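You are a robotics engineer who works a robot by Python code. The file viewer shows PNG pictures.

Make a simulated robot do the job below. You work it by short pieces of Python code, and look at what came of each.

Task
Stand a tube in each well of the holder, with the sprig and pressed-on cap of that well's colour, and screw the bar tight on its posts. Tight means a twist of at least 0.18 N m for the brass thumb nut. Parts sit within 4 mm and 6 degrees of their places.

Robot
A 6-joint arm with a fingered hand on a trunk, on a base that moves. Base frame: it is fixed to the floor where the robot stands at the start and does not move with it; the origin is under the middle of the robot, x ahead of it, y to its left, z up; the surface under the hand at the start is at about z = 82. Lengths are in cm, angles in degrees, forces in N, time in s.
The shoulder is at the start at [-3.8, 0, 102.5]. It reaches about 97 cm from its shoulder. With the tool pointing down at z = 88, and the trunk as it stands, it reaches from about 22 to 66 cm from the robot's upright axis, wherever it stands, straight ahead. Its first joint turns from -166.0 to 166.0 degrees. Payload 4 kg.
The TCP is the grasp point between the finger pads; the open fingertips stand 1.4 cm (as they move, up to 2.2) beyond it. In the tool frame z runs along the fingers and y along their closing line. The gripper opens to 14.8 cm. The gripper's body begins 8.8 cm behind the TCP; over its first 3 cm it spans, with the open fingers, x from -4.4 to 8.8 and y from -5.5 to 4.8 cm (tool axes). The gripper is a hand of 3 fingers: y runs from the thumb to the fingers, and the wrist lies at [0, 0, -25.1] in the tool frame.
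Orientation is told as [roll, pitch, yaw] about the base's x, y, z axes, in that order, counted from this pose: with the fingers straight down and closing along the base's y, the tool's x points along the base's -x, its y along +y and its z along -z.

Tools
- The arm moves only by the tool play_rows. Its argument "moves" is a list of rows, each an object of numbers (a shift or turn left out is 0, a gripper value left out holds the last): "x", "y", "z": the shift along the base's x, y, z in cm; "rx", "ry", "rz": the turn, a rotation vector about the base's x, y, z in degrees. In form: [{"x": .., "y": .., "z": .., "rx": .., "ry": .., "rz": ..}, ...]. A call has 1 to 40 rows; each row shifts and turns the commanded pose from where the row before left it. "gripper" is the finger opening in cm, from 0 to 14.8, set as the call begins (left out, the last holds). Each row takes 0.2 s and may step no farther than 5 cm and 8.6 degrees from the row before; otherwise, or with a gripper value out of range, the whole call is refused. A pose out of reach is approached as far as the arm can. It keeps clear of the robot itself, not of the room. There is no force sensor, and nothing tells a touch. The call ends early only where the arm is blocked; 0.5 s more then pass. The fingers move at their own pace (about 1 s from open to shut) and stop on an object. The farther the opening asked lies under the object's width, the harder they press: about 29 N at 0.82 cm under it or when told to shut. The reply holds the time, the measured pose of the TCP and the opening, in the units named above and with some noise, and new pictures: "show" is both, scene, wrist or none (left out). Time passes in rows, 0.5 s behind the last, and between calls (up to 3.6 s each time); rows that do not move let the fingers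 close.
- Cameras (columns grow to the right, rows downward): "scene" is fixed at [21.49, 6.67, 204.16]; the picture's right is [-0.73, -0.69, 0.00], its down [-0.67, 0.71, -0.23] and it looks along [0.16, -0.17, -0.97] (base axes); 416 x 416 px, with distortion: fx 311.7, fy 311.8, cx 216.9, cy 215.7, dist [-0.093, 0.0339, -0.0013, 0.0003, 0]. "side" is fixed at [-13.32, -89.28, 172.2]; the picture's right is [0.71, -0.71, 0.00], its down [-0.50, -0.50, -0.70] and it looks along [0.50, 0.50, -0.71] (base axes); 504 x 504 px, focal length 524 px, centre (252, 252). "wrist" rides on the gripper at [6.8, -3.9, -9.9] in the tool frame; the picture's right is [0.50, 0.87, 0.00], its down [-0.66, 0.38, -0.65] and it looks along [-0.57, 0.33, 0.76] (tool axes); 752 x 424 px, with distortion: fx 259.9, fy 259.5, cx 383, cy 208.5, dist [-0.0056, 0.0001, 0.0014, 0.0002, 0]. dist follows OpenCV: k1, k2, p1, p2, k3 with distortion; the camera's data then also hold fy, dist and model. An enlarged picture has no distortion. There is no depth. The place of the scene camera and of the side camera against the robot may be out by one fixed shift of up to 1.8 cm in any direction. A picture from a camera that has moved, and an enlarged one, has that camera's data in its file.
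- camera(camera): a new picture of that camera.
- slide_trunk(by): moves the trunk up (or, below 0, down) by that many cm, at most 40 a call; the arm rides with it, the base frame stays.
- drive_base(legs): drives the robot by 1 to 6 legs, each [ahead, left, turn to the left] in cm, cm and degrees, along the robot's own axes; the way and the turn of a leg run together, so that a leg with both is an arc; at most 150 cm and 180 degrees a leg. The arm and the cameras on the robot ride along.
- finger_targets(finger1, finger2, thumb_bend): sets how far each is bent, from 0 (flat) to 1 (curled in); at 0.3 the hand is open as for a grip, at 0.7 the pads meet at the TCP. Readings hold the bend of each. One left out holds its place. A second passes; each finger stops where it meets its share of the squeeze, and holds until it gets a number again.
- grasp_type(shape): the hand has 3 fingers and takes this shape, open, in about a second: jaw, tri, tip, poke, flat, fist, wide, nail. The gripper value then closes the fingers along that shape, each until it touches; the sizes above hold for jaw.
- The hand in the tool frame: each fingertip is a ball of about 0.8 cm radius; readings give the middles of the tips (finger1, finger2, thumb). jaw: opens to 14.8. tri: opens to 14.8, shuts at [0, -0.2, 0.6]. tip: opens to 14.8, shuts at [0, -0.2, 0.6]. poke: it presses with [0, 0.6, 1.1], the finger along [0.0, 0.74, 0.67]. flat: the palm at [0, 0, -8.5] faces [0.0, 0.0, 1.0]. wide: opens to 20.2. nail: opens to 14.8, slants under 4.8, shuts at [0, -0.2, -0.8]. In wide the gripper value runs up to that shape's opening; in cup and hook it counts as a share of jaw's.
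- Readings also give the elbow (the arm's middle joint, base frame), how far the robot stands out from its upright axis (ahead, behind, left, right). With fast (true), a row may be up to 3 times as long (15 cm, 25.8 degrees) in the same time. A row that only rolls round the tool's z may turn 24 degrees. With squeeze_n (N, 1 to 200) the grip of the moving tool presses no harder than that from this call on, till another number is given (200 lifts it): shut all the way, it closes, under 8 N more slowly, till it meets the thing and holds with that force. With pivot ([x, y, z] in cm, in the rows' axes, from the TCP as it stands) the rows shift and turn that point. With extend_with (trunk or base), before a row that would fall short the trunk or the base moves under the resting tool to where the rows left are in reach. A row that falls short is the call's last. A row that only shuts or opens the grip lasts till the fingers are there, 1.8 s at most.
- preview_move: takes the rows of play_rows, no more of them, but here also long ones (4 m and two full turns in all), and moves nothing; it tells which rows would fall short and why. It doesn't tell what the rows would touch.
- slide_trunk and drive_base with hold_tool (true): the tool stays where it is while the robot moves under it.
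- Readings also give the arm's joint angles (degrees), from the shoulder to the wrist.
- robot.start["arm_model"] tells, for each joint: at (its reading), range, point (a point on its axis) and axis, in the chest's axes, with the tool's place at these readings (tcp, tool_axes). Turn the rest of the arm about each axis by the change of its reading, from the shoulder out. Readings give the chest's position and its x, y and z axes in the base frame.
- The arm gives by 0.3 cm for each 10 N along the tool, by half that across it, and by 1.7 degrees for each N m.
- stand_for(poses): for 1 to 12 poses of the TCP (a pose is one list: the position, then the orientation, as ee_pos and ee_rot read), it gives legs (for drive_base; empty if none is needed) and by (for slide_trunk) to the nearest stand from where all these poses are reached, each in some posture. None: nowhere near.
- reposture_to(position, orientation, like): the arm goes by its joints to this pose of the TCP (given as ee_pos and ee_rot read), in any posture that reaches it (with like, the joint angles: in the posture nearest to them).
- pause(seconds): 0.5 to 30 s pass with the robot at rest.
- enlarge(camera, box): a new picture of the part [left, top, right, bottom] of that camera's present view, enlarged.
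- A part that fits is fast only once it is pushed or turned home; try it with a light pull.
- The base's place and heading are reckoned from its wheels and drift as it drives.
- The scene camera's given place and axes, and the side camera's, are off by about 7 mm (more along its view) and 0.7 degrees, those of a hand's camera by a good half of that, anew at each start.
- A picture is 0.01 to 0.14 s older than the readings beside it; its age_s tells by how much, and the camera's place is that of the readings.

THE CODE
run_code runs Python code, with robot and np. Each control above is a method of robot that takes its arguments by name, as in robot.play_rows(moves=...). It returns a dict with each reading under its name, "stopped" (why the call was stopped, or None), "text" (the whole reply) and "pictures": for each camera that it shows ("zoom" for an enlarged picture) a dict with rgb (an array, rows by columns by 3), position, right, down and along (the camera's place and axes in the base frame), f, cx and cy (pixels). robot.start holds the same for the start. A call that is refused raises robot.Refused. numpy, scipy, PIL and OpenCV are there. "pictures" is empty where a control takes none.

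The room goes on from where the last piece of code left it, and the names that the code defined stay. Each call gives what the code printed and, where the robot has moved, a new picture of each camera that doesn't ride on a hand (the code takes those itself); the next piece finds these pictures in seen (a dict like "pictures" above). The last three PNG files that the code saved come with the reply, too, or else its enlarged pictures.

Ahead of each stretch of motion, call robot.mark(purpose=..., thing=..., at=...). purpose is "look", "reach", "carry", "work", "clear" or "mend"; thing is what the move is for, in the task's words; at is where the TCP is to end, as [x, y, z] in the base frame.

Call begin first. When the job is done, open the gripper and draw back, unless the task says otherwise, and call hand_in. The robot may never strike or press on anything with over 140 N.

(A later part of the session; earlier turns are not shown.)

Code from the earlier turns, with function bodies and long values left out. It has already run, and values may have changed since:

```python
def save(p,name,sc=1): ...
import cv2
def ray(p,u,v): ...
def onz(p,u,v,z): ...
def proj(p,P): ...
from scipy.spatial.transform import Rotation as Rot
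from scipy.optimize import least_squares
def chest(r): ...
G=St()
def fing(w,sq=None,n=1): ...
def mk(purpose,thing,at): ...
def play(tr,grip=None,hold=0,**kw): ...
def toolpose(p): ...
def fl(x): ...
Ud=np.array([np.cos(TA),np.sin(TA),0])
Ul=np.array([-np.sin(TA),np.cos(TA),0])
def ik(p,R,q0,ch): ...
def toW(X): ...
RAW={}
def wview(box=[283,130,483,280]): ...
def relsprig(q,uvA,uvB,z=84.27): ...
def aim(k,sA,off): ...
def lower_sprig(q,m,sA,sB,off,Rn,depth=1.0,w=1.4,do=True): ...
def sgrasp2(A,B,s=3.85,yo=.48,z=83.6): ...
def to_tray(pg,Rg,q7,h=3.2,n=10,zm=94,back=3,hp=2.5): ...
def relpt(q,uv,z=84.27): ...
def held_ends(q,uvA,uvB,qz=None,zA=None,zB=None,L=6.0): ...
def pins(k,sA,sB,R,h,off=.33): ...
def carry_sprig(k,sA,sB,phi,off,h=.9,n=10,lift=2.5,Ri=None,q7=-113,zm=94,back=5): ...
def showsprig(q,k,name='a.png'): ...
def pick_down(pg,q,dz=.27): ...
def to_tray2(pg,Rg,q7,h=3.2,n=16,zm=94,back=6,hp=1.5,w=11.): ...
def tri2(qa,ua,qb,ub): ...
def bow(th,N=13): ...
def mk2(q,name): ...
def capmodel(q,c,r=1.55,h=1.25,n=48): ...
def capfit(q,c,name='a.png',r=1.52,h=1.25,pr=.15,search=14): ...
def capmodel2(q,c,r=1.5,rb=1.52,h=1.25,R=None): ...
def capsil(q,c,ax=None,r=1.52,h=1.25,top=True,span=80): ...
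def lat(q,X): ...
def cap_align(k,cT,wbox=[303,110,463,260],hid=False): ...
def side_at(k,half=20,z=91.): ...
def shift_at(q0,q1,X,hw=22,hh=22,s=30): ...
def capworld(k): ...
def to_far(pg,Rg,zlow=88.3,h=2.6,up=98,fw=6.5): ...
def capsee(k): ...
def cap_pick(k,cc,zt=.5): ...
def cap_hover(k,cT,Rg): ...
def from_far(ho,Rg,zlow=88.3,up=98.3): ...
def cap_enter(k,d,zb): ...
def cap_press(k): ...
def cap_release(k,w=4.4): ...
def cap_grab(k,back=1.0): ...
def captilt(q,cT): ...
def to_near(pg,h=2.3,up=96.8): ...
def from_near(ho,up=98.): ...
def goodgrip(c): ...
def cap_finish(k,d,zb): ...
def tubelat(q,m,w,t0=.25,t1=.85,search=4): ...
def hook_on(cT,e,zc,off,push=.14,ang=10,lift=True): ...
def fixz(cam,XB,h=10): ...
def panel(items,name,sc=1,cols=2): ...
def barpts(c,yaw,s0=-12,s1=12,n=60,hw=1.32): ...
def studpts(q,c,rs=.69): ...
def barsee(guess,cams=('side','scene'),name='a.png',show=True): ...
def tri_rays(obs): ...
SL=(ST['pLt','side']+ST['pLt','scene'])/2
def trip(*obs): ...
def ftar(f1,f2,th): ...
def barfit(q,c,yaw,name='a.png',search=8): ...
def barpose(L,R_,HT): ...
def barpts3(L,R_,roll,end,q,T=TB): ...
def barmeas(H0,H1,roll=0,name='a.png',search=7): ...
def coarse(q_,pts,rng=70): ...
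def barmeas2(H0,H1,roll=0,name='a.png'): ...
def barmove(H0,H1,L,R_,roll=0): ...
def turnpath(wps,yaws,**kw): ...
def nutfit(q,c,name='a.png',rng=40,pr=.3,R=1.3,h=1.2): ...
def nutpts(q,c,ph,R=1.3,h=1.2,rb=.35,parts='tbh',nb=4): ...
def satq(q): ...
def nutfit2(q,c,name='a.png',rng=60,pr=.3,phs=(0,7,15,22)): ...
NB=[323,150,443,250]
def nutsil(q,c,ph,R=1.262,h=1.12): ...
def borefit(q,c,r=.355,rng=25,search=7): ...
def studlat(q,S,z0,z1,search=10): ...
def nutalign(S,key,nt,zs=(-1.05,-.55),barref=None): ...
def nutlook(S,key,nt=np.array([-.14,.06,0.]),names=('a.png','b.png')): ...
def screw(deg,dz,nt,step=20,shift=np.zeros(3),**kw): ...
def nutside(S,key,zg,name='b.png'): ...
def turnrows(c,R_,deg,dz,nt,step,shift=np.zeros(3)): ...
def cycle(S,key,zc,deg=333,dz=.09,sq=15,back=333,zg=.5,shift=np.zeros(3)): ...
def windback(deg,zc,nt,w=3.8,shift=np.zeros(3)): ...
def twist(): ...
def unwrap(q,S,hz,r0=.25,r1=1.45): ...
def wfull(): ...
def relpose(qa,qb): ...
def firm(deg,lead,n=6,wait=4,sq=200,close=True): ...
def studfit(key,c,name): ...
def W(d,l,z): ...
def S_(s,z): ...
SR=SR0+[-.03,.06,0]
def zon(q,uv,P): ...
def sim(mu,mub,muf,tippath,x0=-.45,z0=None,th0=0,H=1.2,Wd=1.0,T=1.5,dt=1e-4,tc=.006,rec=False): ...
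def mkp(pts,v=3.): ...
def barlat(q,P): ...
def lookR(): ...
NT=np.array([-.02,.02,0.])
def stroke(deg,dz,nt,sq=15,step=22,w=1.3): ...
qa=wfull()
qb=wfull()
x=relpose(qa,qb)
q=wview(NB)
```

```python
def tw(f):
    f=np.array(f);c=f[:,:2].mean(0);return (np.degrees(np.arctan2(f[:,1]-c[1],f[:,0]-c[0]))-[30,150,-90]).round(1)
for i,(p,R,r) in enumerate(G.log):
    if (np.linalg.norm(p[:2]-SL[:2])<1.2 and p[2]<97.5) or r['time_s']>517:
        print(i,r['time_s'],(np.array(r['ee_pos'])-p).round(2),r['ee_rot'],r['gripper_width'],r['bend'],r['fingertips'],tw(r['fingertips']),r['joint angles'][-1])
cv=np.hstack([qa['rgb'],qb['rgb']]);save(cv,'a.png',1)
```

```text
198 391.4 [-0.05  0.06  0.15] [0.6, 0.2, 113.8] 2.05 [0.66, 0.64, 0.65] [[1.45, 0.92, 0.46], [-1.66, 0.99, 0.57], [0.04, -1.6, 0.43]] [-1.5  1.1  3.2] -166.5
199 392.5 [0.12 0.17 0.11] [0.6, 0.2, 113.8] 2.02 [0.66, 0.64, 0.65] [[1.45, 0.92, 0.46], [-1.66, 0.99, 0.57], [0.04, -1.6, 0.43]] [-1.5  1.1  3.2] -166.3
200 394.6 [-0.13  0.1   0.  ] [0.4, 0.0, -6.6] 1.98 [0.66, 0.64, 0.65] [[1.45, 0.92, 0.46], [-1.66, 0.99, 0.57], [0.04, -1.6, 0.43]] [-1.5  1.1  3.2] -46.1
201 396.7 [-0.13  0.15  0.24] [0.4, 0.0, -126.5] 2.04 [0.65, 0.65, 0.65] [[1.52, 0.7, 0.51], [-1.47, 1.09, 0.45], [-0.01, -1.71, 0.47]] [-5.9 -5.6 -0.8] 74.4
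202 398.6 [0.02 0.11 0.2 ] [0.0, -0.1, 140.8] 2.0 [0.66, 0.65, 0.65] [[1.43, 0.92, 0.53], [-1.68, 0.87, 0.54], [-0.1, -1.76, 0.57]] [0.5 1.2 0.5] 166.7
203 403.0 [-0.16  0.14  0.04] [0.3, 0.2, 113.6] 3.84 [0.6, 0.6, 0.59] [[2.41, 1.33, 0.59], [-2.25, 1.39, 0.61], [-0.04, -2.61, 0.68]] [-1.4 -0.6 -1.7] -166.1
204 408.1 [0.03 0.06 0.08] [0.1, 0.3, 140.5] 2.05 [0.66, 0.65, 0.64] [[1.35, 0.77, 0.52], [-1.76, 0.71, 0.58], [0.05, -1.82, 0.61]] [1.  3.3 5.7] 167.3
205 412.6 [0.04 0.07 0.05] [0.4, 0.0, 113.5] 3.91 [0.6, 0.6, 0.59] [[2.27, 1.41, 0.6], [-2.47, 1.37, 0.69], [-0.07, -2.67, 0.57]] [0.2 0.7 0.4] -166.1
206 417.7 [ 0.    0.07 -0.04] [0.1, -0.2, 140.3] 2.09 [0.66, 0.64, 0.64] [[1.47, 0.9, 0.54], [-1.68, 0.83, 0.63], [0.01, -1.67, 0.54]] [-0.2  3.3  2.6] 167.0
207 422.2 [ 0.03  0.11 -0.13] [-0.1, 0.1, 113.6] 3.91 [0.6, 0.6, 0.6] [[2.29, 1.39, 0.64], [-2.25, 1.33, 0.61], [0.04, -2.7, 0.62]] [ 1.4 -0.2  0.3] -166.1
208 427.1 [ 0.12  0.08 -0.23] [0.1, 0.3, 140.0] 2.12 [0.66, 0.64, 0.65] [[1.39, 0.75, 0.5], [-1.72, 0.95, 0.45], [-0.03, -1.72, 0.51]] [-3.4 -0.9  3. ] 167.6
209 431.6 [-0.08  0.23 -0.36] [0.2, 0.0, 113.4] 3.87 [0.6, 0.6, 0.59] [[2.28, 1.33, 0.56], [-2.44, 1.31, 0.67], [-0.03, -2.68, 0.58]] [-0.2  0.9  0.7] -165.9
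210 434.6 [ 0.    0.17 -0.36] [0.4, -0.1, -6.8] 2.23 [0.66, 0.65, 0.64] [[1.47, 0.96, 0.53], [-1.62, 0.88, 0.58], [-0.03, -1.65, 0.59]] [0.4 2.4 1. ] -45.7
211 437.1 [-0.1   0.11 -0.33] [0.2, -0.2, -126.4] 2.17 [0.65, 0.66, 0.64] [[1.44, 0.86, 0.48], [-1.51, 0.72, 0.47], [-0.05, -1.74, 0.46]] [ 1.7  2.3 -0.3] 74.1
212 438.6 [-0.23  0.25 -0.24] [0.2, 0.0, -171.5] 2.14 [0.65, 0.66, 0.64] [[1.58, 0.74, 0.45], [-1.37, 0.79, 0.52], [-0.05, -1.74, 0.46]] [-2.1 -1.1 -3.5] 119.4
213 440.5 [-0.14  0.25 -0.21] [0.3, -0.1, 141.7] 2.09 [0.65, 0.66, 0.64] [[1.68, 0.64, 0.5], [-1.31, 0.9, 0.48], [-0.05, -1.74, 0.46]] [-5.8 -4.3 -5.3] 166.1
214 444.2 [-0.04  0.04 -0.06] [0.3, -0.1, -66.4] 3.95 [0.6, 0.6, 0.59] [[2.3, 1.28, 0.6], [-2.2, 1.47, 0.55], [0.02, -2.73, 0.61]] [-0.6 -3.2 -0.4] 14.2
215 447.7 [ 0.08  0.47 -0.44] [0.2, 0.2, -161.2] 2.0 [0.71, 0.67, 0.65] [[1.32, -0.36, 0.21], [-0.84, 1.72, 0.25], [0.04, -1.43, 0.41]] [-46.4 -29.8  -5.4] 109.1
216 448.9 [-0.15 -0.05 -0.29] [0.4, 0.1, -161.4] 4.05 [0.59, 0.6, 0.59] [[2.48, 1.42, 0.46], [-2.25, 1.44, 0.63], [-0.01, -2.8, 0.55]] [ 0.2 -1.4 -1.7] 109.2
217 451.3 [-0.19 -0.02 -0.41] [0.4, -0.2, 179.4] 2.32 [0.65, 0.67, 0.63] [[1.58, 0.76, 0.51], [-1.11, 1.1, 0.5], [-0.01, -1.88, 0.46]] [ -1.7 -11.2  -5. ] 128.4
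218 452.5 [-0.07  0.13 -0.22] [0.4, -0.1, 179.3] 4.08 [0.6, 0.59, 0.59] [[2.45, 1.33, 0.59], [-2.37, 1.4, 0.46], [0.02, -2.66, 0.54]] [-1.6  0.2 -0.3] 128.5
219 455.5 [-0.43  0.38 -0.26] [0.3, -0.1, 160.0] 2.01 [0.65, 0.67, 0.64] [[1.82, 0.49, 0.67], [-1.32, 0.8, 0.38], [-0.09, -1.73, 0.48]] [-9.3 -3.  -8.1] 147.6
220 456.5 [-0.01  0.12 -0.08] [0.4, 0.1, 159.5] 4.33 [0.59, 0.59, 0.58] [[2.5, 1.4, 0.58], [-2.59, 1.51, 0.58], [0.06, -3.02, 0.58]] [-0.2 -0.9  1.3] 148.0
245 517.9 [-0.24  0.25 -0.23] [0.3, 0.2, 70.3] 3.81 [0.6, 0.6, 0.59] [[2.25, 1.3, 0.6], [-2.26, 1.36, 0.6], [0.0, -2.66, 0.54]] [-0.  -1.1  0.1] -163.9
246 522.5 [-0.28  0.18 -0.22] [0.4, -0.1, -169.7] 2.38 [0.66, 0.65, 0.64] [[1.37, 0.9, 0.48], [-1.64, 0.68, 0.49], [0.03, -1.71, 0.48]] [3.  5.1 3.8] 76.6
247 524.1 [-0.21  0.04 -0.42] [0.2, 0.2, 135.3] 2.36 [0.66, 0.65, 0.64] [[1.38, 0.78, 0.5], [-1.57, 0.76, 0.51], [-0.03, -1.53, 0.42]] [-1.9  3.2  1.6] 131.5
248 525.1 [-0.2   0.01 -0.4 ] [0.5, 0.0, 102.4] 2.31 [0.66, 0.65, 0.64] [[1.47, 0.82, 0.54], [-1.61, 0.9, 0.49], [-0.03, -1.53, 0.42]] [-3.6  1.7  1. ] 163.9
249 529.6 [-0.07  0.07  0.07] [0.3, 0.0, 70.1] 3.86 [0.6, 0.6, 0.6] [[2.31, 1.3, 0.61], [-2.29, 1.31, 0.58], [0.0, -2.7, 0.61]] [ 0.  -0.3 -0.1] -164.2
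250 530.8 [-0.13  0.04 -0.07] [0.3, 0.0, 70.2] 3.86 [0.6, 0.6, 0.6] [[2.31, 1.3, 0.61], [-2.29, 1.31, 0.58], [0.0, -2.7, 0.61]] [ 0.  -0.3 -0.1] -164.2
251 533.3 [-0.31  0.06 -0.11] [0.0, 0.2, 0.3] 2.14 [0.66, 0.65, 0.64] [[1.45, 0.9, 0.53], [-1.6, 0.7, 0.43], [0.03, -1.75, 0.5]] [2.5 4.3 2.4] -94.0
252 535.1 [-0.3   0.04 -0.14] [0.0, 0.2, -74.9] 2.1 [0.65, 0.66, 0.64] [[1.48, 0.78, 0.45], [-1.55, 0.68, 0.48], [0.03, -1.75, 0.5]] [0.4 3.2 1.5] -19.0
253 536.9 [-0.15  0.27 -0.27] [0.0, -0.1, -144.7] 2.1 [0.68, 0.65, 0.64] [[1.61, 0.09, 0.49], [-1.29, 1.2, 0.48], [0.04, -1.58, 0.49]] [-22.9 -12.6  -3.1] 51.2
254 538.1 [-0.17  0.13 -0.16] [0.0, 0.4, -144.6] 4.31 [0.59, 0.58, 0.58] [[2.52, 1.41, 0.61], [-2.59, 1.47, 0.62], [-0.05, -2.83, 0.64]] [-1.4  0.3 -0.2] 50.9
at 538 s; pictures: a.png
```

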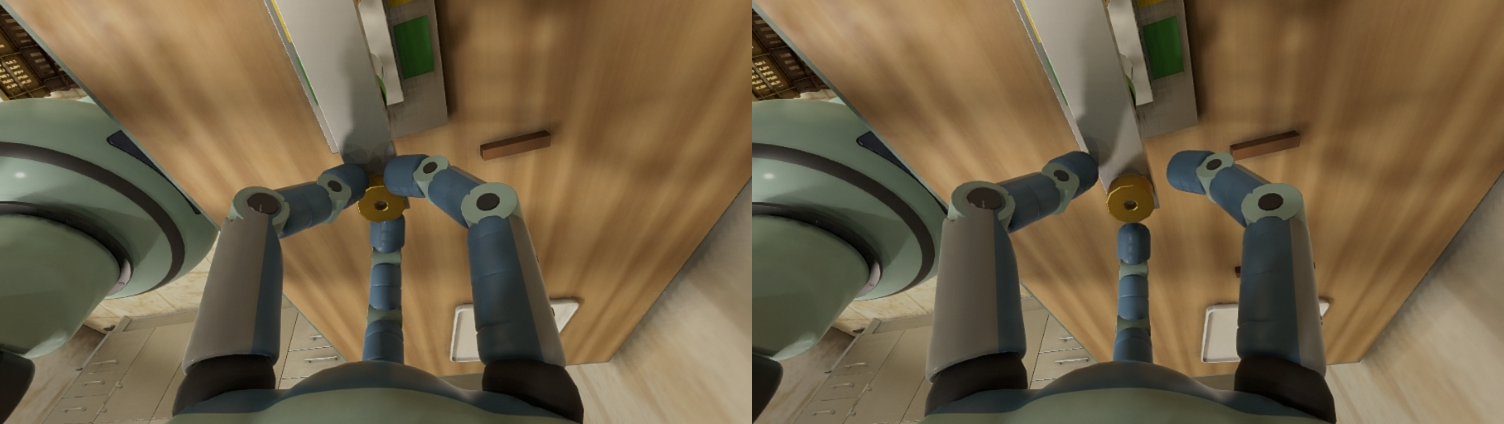

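```python
def relpose2(qa,qb,polys=(),show=True):
    ga=cv2.cvtColor(qa['rgb'],cv2.COLOR_RGB2GRAY);gb=cv2.cvtColor(qb['rgb'],cv2.COLOR_RGB2GRAY)
    m=np.full(ga.shape,255,np.uint8);m[140:,165:600]=0;m[340:,130:620]=0
    for P in polys: cv2.fillPoly(m,[np.array(P,np.int32)],0)
    p=cv2.goodFeaturesToTrack(ga,800,.001,5,mask=m);p2,st,er=cv2.calcOpticalFlowPyrLK(ga,gb,p,None,winSize=(21,21),maxLevel=2)
    p3,st2,_=cv2.calcOpticalFlowPyrLK(gb,ga,p2,None,winSize=(21,21),maxLevel=2);ok=(st[:,0]>0)&(np.linalg.norm(p3-p,axis=2)[:,0]<.15)
    p=p[ok,0]+.5;p2=p2[ok,0]+.5;X=[];U=[];V=[]
    for (u,v),w in zip(p,p2):
        o_,d=ray(qa,u,v)
        if d[2]>-.15: continue
        P=onz(qa,u,v,83.3);Pw=toW(P)
        if not(24<Pw@Ud<88 and -85<Pw@Ul<38): P=onz(qa,u,v,0)
        X.append(P);U.append(w);V.append((u,v))
    X=np.array(X);U=np.array(U);V=np.array(V);a,B=toolpose(RAW[id(qa)])
    def cam(x):
        R=Rot.from_rotvec(np.radians(x[3:])).as_matrix();return dict(qa,position=a+x[:3]+R@(qa['position']-a),right=R@qa['right'],down=R@qa['down'],along=R@qa['along'])
    so=least_squares(lambda x:(proj(cam(x),X)-U).ravel(),np.zeros(6)+1e-3,loss='cauchy',f_scale=.15)
    J=so.jac;sd=np.sqrt(np.diag(np.linalg.inv(J.T@J)))*.2
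    print(len(X),'pts; med',np.median(np.abs(so.fun)).round(3),'shift',so.x[:3].round(2),'turn',so.x[3:].round(3),'sd',sd.round(3))
    if show:
        im=cv2.resize(qa['rgb'],None,fx=2,fy=2);res=so.fun.reshape(-1,2)
        for v,u,e,P in zip(V,U,res,X):
            cv2.line(im,tuple((v*2).astype(int)),tuple(((v+(u-v)*6)*2).astype(int)),(0,255,0) if np.hypot(*e)<.3 else (255,0,0),1);cv2.circle(im,tuple((v*2).astype(int)),2,(0,0,255) if P[2]<1 else (255,255,0),-1)
        save(im,'a.png',1)
    return so.x
x=relpose2(qa,qb,[[(0,100),(120,100),(230,200),(200,424),(0,424)],[(260,0),(430,0),(430,160),(310,160)],[(660,260),(752,130),(752,424),(560,424)]])
print(-x[5]/1.7)
print(qa.get('age_s'),qb.get('age_s'))
```

```text
124 pts; med 0.126 shift [ 0.12 -0.02  0.04] turn [ 0.05 -0.31  0.04] sd [0.01 0.01 0.01 0.02 0.01 0.02]
-0.024786083864039406
0.035 0.039
at 538 s; pictures: a.png
```

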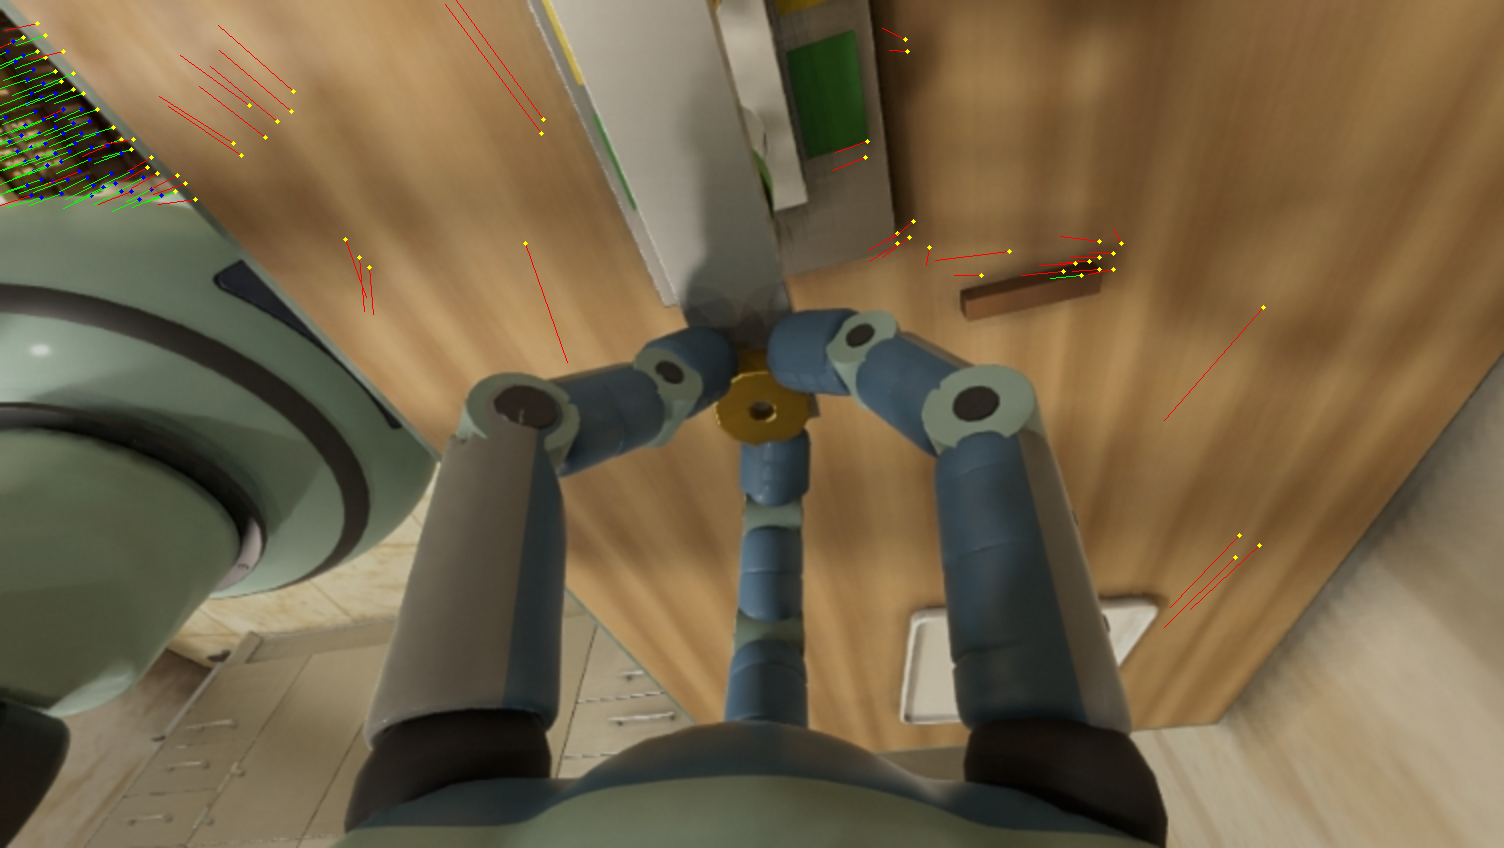

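```python
def relpose3(qa,qb,pts):
    ga=cv2.cvtColor(qa['rgb'],cv2.COLOR_RGB2GRAY);gb=cv2.cvtColor(qb['rgb'],cv2.COLOR_RGB2GRAY)
    X=[];U=[];V=[]
    for u,v,dep,win in pts:
        p=np.array([[[u,v]]],np.float32);p2,st,er=cv2.calcOpticalFlowPyrLK(ga,gb,p,None,winSize=(win,win),maxLevel=0,criteria=(3,100,.001))
        o_,d=ray(qa,u+.5,v+.5)
        P=onz(qa,u+.5,v+.5,dep) if dep<100 else o_+d/np.linalg.norm(d)*dep
        X.append(P);U.append(p2[0,0]+.5);V.append((u+.5,v+.5))
    X=np.array(X);U=np.array(U);V=np.array(V);a,B=toolpose(RAW[id(qa)])
    def cam(x):
        R=Rot.from_rotvec(np.radians(x[3:])).as_matrix();return dict(qa,position=a+x[:3]+R@(qa['position']-a),right=R@qa['right'],down=R@qa['down'],along=R@qa['along'])
    so=least_squares(lambda x:(proj(cam(x),X)-U).ravel(),np.zeros(6)+1e-3,loss='cauchy',f_scale=.15)
    J=so.jac;sd=np.sqrt(np.diag(np.linalg.inv(J.T@J)))*.15
    for v,u,e in zip(V,U,so.fun.reshape(-1,2)): print(v,(u-v).round(2),e.round(2))
    print('shift',so.x[:3].round(2),'turn',so.x[3:].round(3),'sd',sd.round(3));return so.x
pts=[(20,40,20,21),(20,80,20,21),(45,80,20,15),(70,362,250,15),(80,383,250,15),(95,405,250,15),(110,328,200,13),(320,359,250,15),(314,338,250,11),(453,307,83.5,13),(453,358,83.5,13),(576,302,83.5,13),(610,360,82.3,13),(482,150,83.5,13),(548,138,83.5,13),(446,121,83.3,13),(401,101,89,11),(427,16,83.5,11),(432,70,83.5,11),(334,151,94.5,9)]
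x=relpose3(qa,qb,pts);print(-x[5]/1.7)
```

```text
[20.5 40.5] [-2.55  1.01] [-0.02 -0.  ]
[20.5 80.5] [-2.8   1.09] [ 0.   -0.05]
[45.5 80.5] [-2.58  1.2 ] [ 0.01 -0.14]
[ 70.5 362.5] [-2.31 10.39] [-1.36 -7.52]
[ 80.5 383.5] [-3.67  3.2 ] [ 0.04 -0.12]
[ 95.5 405.5] [-22.84  26.76] [ 19.32 -23.48]
[110.5 328.5] [-2.61  2.26] [-0.4   0.08]
[320.5 359.5] [-2.7   1.54] [1.4  0.33]
[314.5 338.5] [-1.53  1.63] [0.19 0.14]
[453.5 307.5] [-1.54  0.95] [ 0.22 -0.34]
[453.5 358.5] [-1.14  0.66] [0.03 0.27]
[576.5 302.5] [-1.78  0.19] [-0.02  0.01]
[610.5 360.5] [-2.22  0.69] [ 0.68 -0.37]
[482.5 150.5] [-2.12  0.07] [-0.01  0.3 ]
[548.5 138.5] [-2.3   0.38] [-0.39  0.01]
[446.5 121.5] [-2.19  1.39] [ 0.13 -0.92]
[401.5 101.5] [-2.88  0.16] [0.81 0.04]
[427.5  16.5] [-1.46 -0.22] [-0.86  1.27]
[432.5  70.5] [-1.91  0.78] [-0.26 -0.09]
[334.5 151.5] [-48.36 -23.26] [46.43 22.79]
shift [ 0.09 -0.04  0.05] turn [ 0.16 -0.35  0.11] sd [0.02 0.02 0.02 0.02 0.01 0.01]
-0.06624958768195993
at 538 s; pictures: none, as the robot has not moved
```

```python
mk('work','right brass thumb nut',G.p)
q0v=wview(NB);im0=unwrap(q0v,SR,.30)
firm(22,.28)
twist();print(G.r['fingertips'])
qa=wfull();q=wview(NB);im1=unwrap(q,SR,.30);save(q['rgb'],'a.png',1)
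hz,qs=nutside(SR,'pRt',.29)
```

```text
hand yaw 215.4 nut phase 28.1 (in hand 22.7) fit 0.65 in tool [-0.1  -0.11 -0.1 ]
t 541.1 pos [46.19, -14.19, 95.87] err [-0.5   0.01 -0.21] [-0.22  0.46 -0.5 ] w 2.17 q [3.4, 1.6, 0.0, 113.9, 0.6, 54.3, 73.0]  
finger twist [-4.1 -9.2  0.5] -4.2 tips z [0.53 0.39 0.51]
[[1.39, 0.66, 0.53], [-1.34, 1.12, 0.39], [0.05, -1.78, 0.51]]
hand yaw 193.6 nut phase 17.6 (in hand 4.0) fit 0.57 in tool [-0.37  0.07  0.27]
nut top over stud top -0.02 phase 24.8 fit 0.27
at 541 s; pictures: scene, side, a.png, b.png
```

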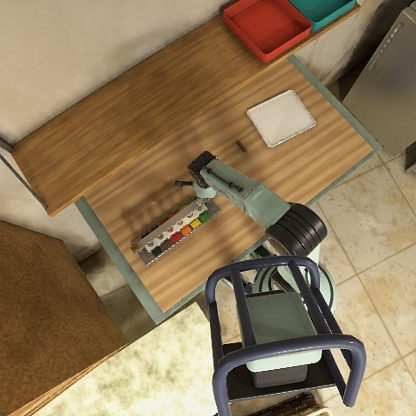

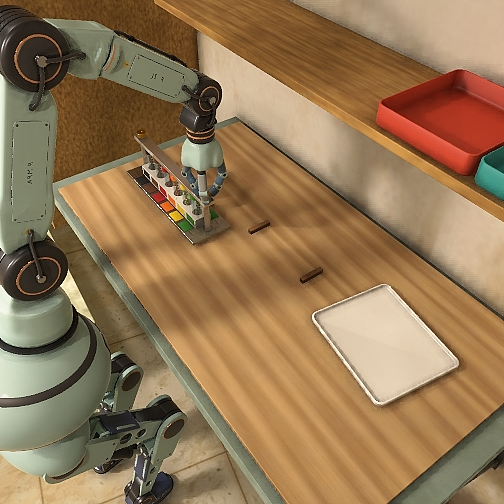

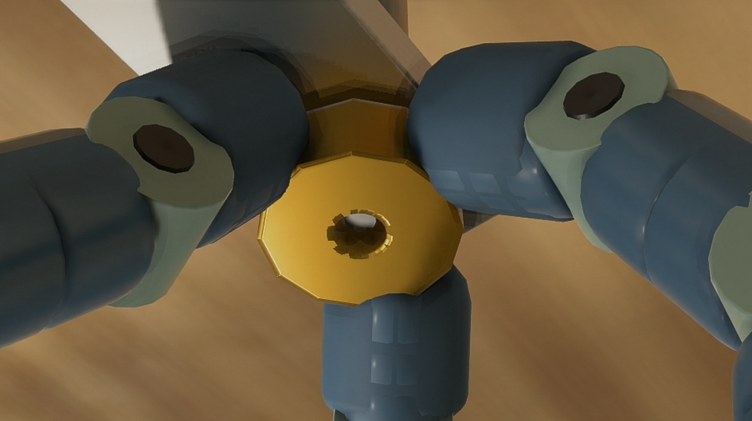

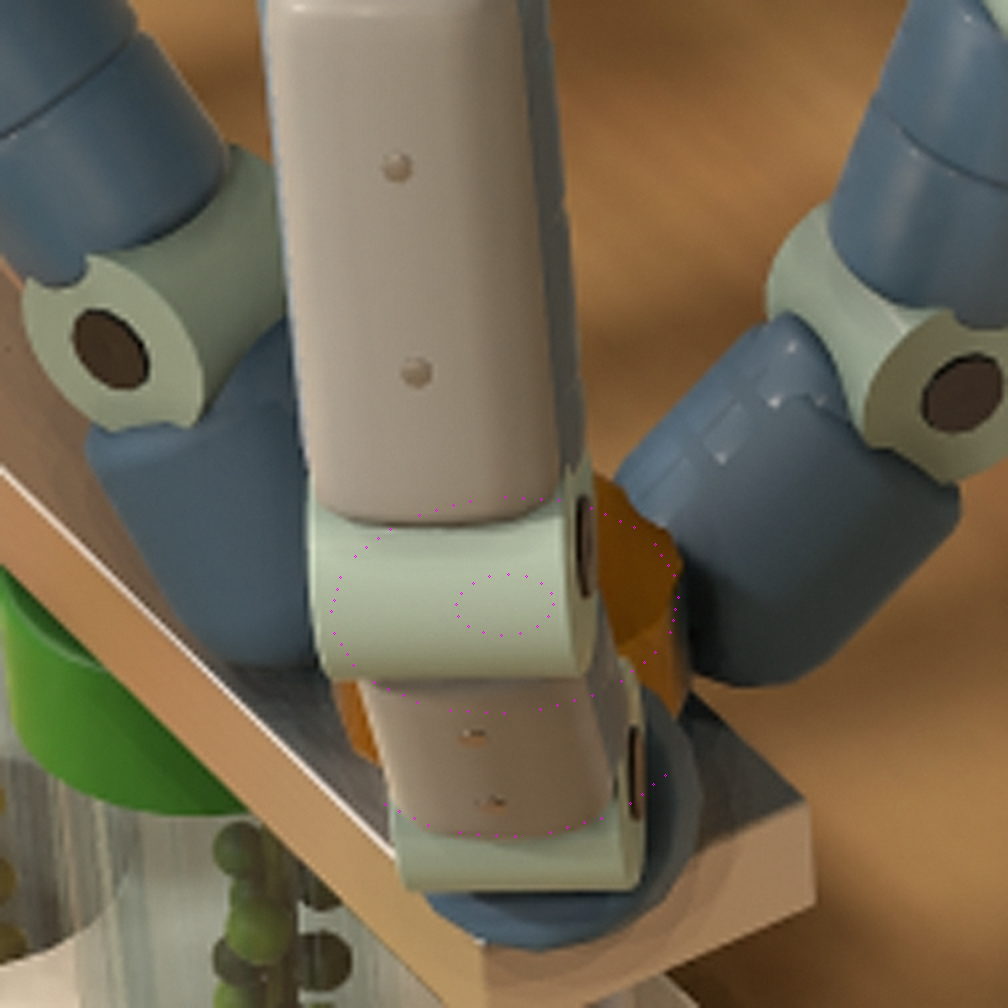

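```python
firm(14,.06,n=4,wait=0,close=False)
twist();print(G.r['fingertips'])
qa=wfull();q=wview(NB);im1=unwrap(q,SR,.30);save(q['rgb'],'a.png',1);save(qa['rgb'],'b.png',2)
```

```text
t 542.4 pos [46.75, -14.35, 95.97] err [-0.   -0.14 -0.11] [-0.5 -0.1 -0.5] w 2.16 q [3.3, 1.5, 0.0, 113.8, 0.1, 53.7, 87.5]  
finger twist [-14.1 -12.9   5.9] -7.1 tips z [0.4  0.51 0.47]
[[1.02, 0.31, 0.4], [-1.49, 1.22, 0.51], [0.01, -1.6, 0.47]]
hand yaw 179.4 nut phase 29.8 (in hand 0.4) fit 0.38 in tool [ 0.16 -0.01  0.13]
at 542 s; pictures: scene, side, a.png, b.png
```

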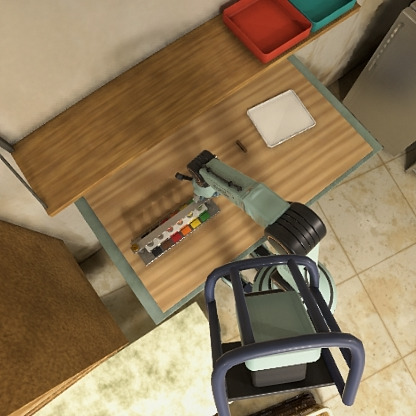

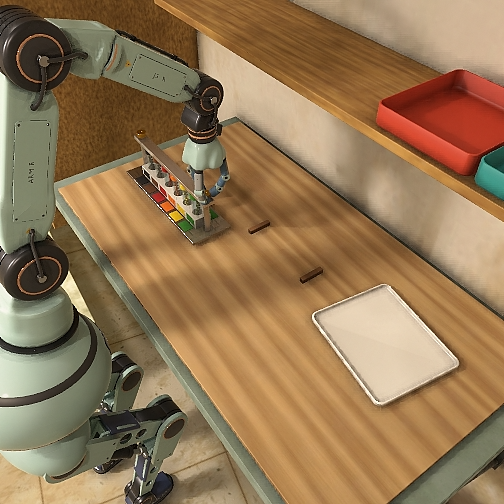

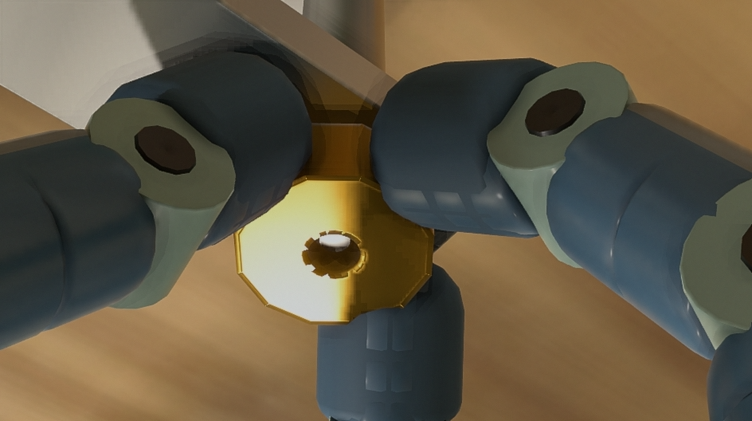

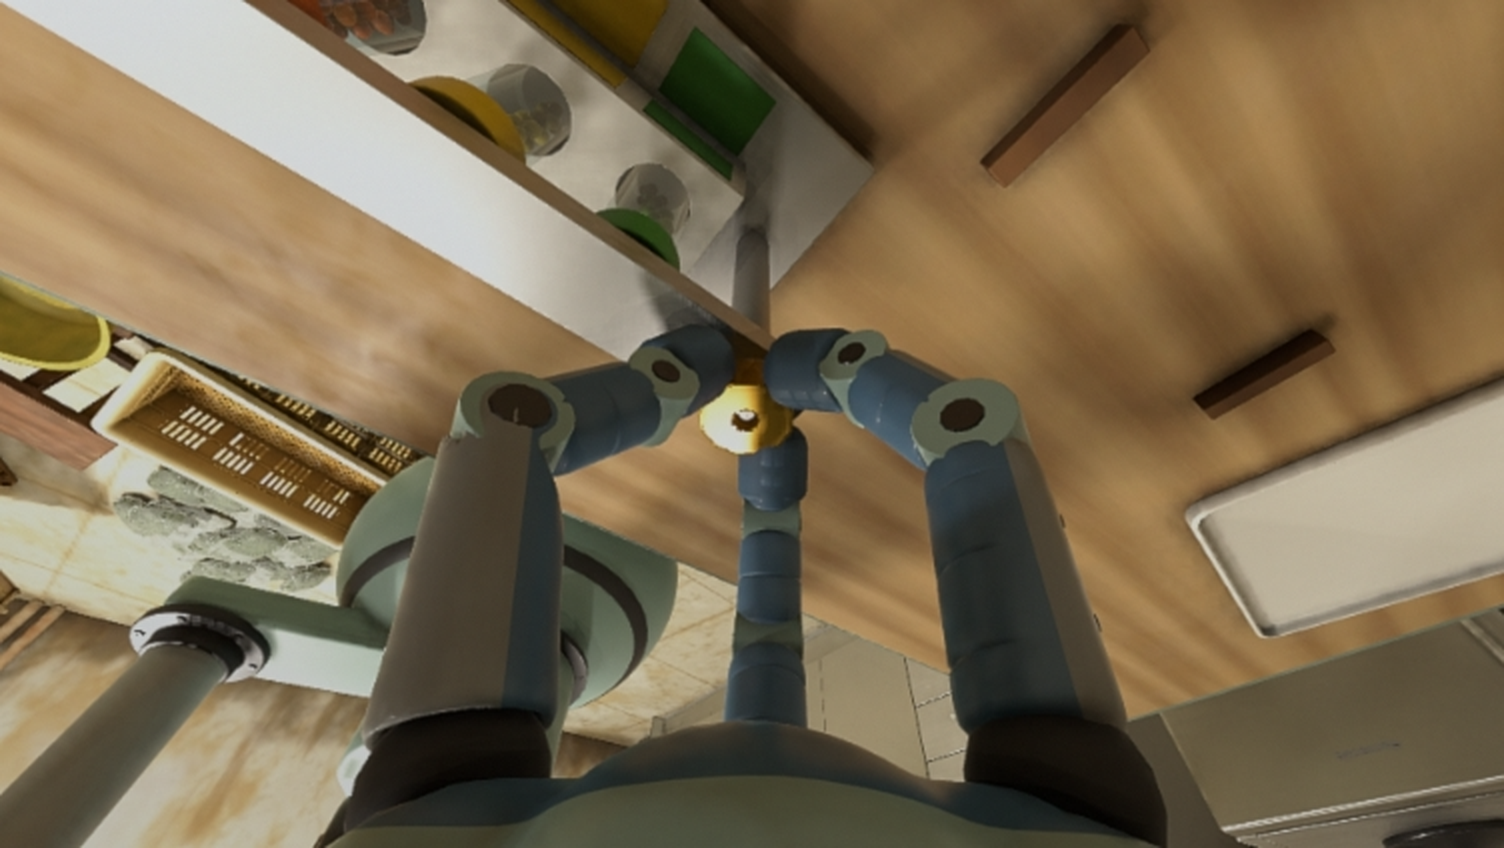

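```python
mk('clear','right brass thumb nut',G.p)
fing(4.2)
qb=wfull()
x=relpose2(qa,qb,[[(0,330),(90,285),(170,290),(170,240),(230,220),(230,424),(0,424)],[(0,0),(270,0),(400,160),(290,180),(0,40)]]);print('torque',-x[5]/1.7)
q=wview(NB);im=unwrap(q,SR,.30);save(q['rgb'],'c.png',1);twist()
hz,qs=nutside(SR,'pRt',.29)
```

```text
t 543.4 pos [46.55, -14.2, 96.14] err [-0.2   0.01  0.06] [-0.4 -0.4 -0.7] w 4.38 q [3.2, 1.2, 0.0, 113.9, 0.2, 53.8, 87.7]  
416 pts; med 0.111 shift [-0.13  0.16  0.21] turn [-0.03 -0.15 -0.21] sd [0.   0.   0.01 0.01 0.01 0.01]
torque 0.12498601400421569
hand yaw 179.2 nut phase 13.8 (in hand 14.6) fit 0.61 in tool [-0.48  0.05  0.19]
finger twist [-0.6  0.   1.9] 0.4 tips z [0.48 0.55 0.64]
nut top over stud top 0.30 phase 11.0 fit 0.52
at 543 s; pictures: scene, side, a.png, c.png, b.png
```

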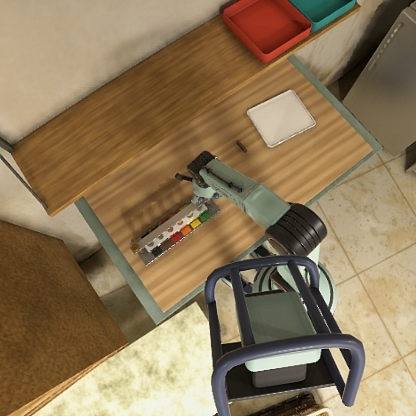

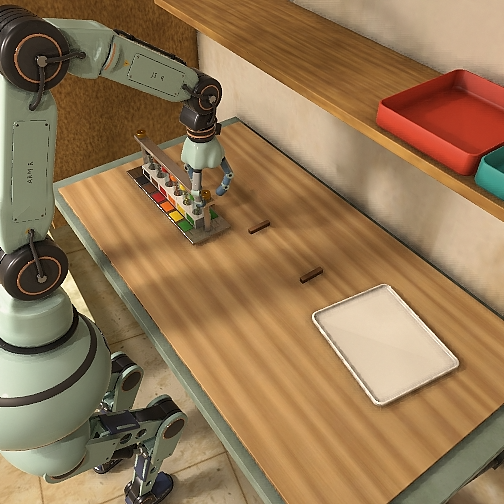

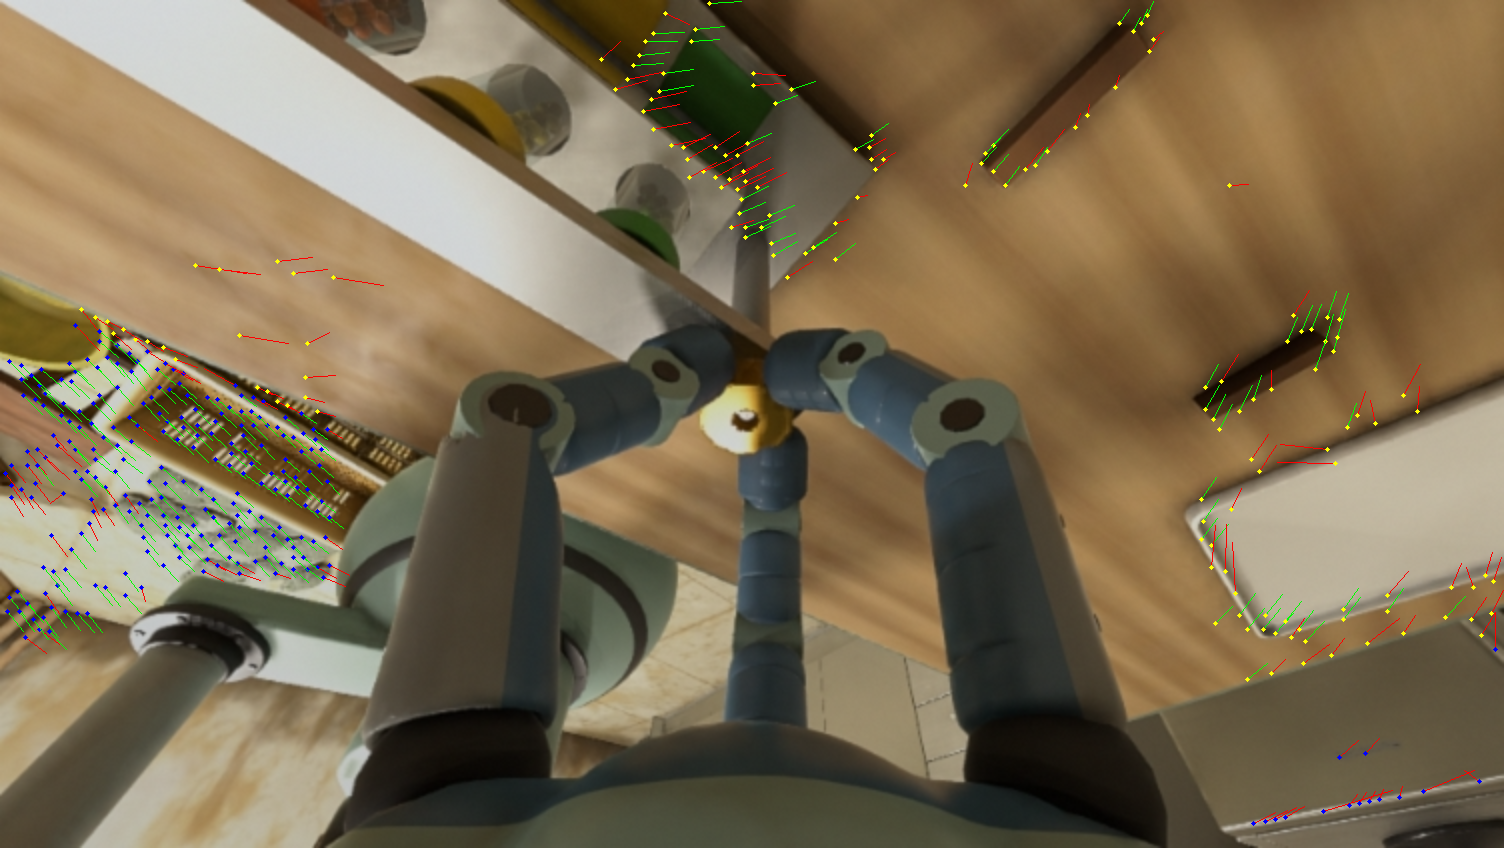

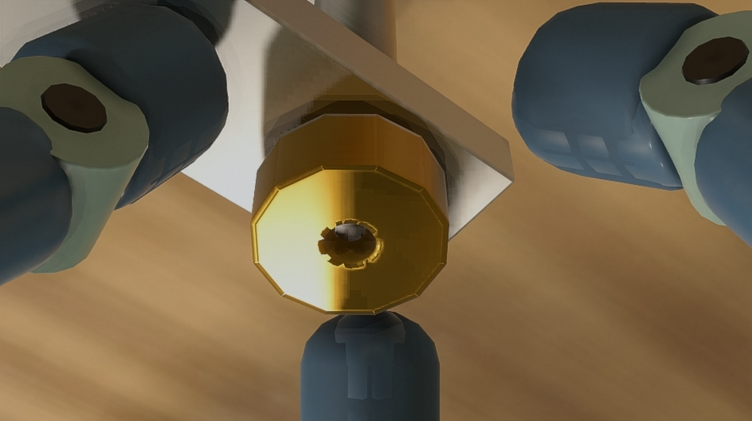

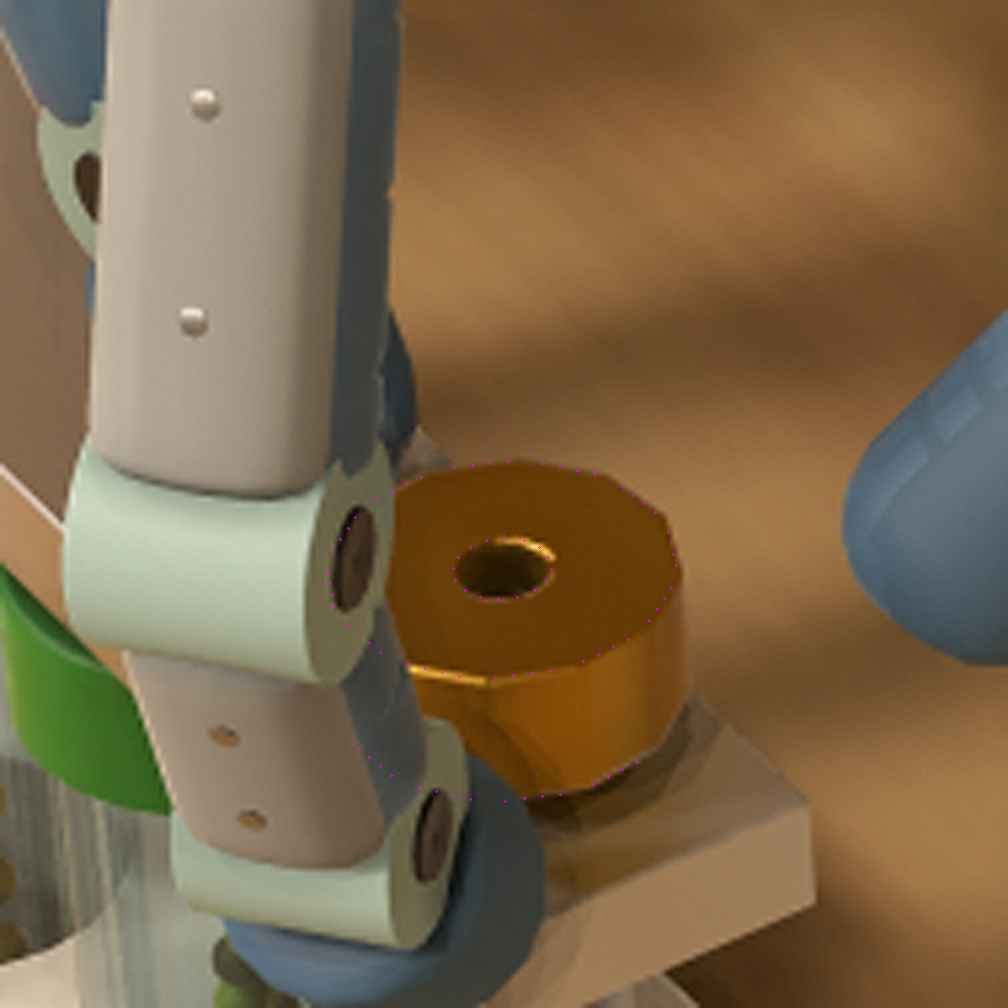

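```python
rs=[robot.camera(camera='wrist') for _ in range(6)]
print(rs[0].keys())
for r in rs:
    w=r['pictures']['wrist'];print(r.get('time_s'),r.get('joint angles'),r.get('ee_rot'),np.round(w['position'],3),np.round(w['right'],4))
print(rs[0]['text'])
```

```text
dict_keys(['stopped', 'text', 'taken', 'pictures'])
None None None [ 53.38 -10.37 105.92] [ 0.49 -0.87  0.01]
None None None [ 53.38 -10.37 105.92] [ 0.49 -0.87  0.01]
None None None [ 53.38 -10.37 105.92] [ 0.49 -0.87  0.01]
None None None [ 53.38 -10.37 105.92] [ 0.49 -0.87  0.01]
None None None [ 53.38 -10.37 105.92] [ 0.49 -0.87  0.01]
None None None [ 53.38 -10.37 105.92] [ 0.49 -0.87  0.01]
taken
at 543 s; pictures: none, as the robot has not moved
```

```python
pc=G.p+G.R@np.array([-.55,0.03,.12])
mk('work','right brass thumb nut',pc)
play([(pc,G.R)])
q0v=wview(NB);im0=unwrap(q0v,SR,.30)
firm(18,.26)
twist();print(G.r['fingertips'])
qa=wfull();q=wview(NB);im1=unwrap(q,SR,.30);save(q['rgb'],'a.png',1);save(qa['rgb'],'b.png',2)
```

```text
t 544.0 pos [45.95, -14.22, 95.97] err [-0.25  0.02  0.01] [-0.5 -0.3 -0.8] w 4.25 q [3.4, 0.6, 0.0, 115.0, 0.4, 53.3, 87.5]  
hand yaw 179.2 nut phase 13.4 (in hand 14.2) fit 0.62 in tool [ 0.16 -0.11 -0.08]
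t 547.3 pos [46.12, -14.16, 95.76] err [-0.33  0.17 -0.2 ] [-0.29  0.41 -0.6 ] w 2.25 q [3.3, 1.2, 0.0, 114.4, 0.4, 54.0, 105.2]  
finger twist [-8.3 -7.8 -6.3] -7.5 tips z [0.43 0.54 0.37]
[[1.59, 0.57, 0.43], [-1.13, 0.98, 0.54], [-0.03, -1.57, 0.37]]
hand yaw 161.5 nut phase 13.3 (in hand 1.8) fit 0.54 in tool [-0.23  0.14  0.3 ]
at 547 s; pictures: scene, side, a.png, b.png
```

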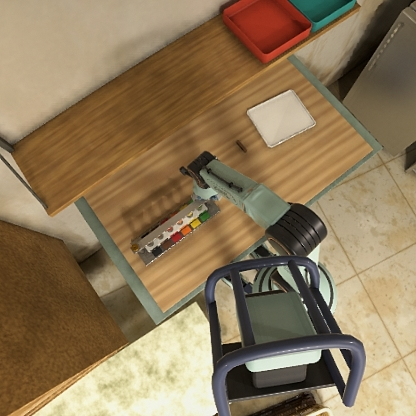

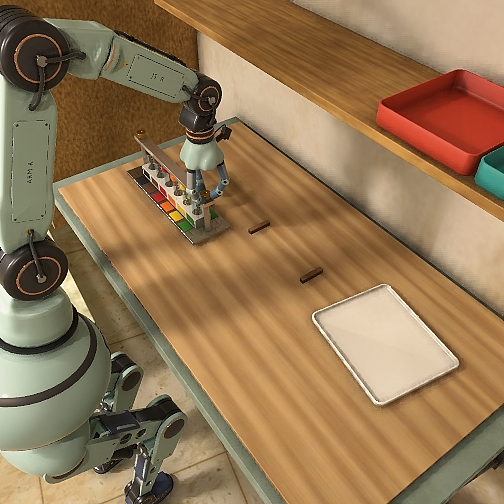

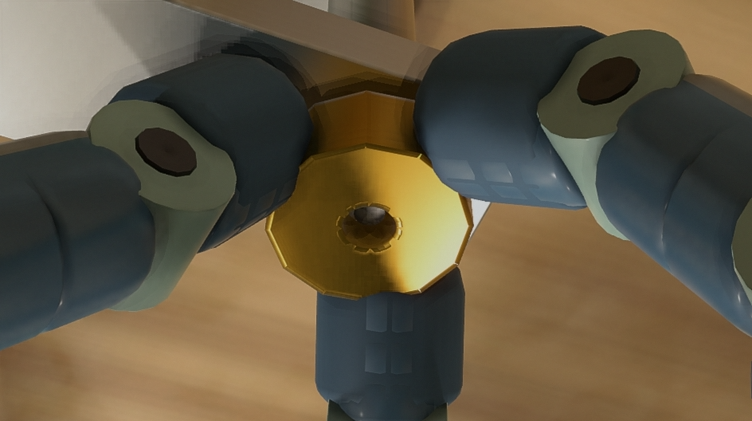

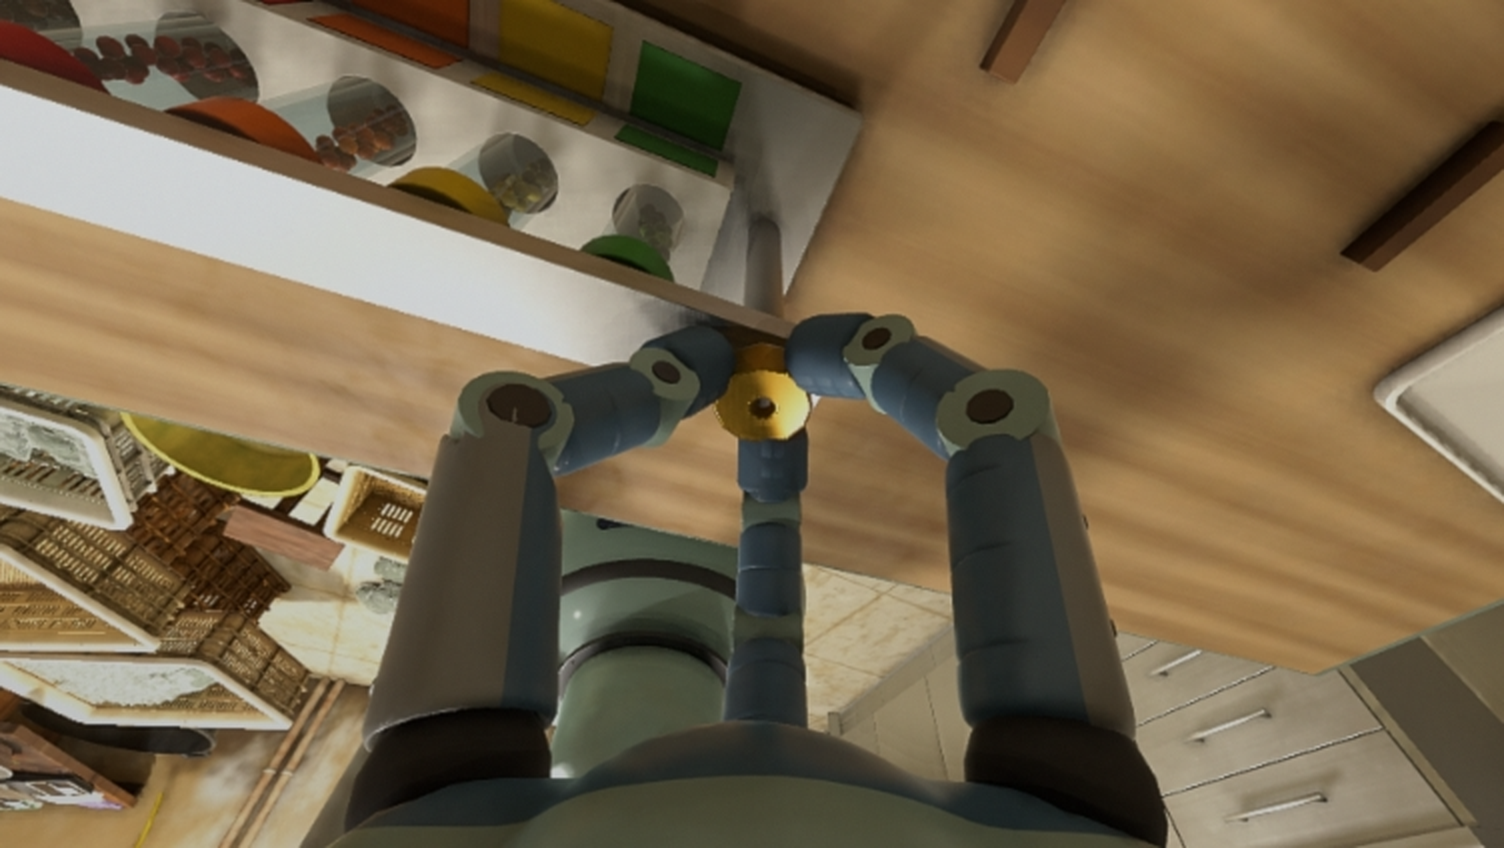

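```python
firm(3,.17,n=3,wait=0,close=False)
twist();print(G.r['fingertips'])
qa=wfull();q=wview(NB);im1=unwrap(q,SR,.30);save(q['rgb'],'c.png',1)
mk('clear','right brass thumb nut',G.p)
fing(4.2)
qb=wfull()
x=relpose2(qa,qb,[[(0,0),(270,30),(400,170),(290,185),(0,100)]]);print('torque',-x[5]/1.7)
q0=np.array(G.r['joint angles'],float);ch=chest(G.r);p_,R_=G.p,G.R
qA,_,_=ik(p_,R_,q0,ch);qB,_,_=ik(p_+x[:3],Rot.from_rotvec(np.radians(x[3:])).as_matrix()@R_,qA,ch);print('joint spring-back',(qB-qA).round(2))
q=wview(NB);im=unwrap(q,SR,.30);twist()
hz,qs=nutside(SR,'pRt',.29)
```

```text
t 548.4 pos [46.18, -14.16, 95.96] err [-0.43  0.23  0.  ] [-0.36  0.46 -0.4 ] w 2.26 q [3.4, 1.5, 0.0, 114.0, 0.4, 54.3, 108.1]  
finger twist [-9.3 -7.7 -1.4] -6.1 tips z [0.42 0.51 0.37]
[[1.43, 0.57, 0.42], [-1.37, 1.1, 0.51], [-0.03, -1.57, 0.37]]
hand yaw 158.7 nut phase 12.9 (in hand 4.2) fit 0.55 in tool [-0.13 -0.04 -0.05]
t 549.7 pos [46.34, -14.25, 95.94] err [-0.27  0.14 -0.02] [-0.2  -0.24 -0.9 ] w 4.32 q [3.5, 1.3, 0.0, 114.1, 0.6, 53.7, 108.4]  
576 pts; med 0.097 shift [ 0.23 -0.09  0.01] turn [ 0.08 -0.65 -0.65] sd [0.   0.   0.01 0.   0.   0.  ]
torque 0.38097020895339634
joint spring-back [ 0.19 -0.07  0.    0.08  0.19 -0.65  0.34]
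hand yaw 158.1 nut phase 13.1 (in hand 5.0) fit 0.54 in tool [-0.38 -0.02 -0.02]
finger twist [-2.1 -0.1 -0.2] -0.8 tips z [0.62 0.6  0.49]
nut top over stud top 0.30 phase 14.2 fit 0.55
at 550 s; pictures: scene, side, c.png, a.png, b.png
```

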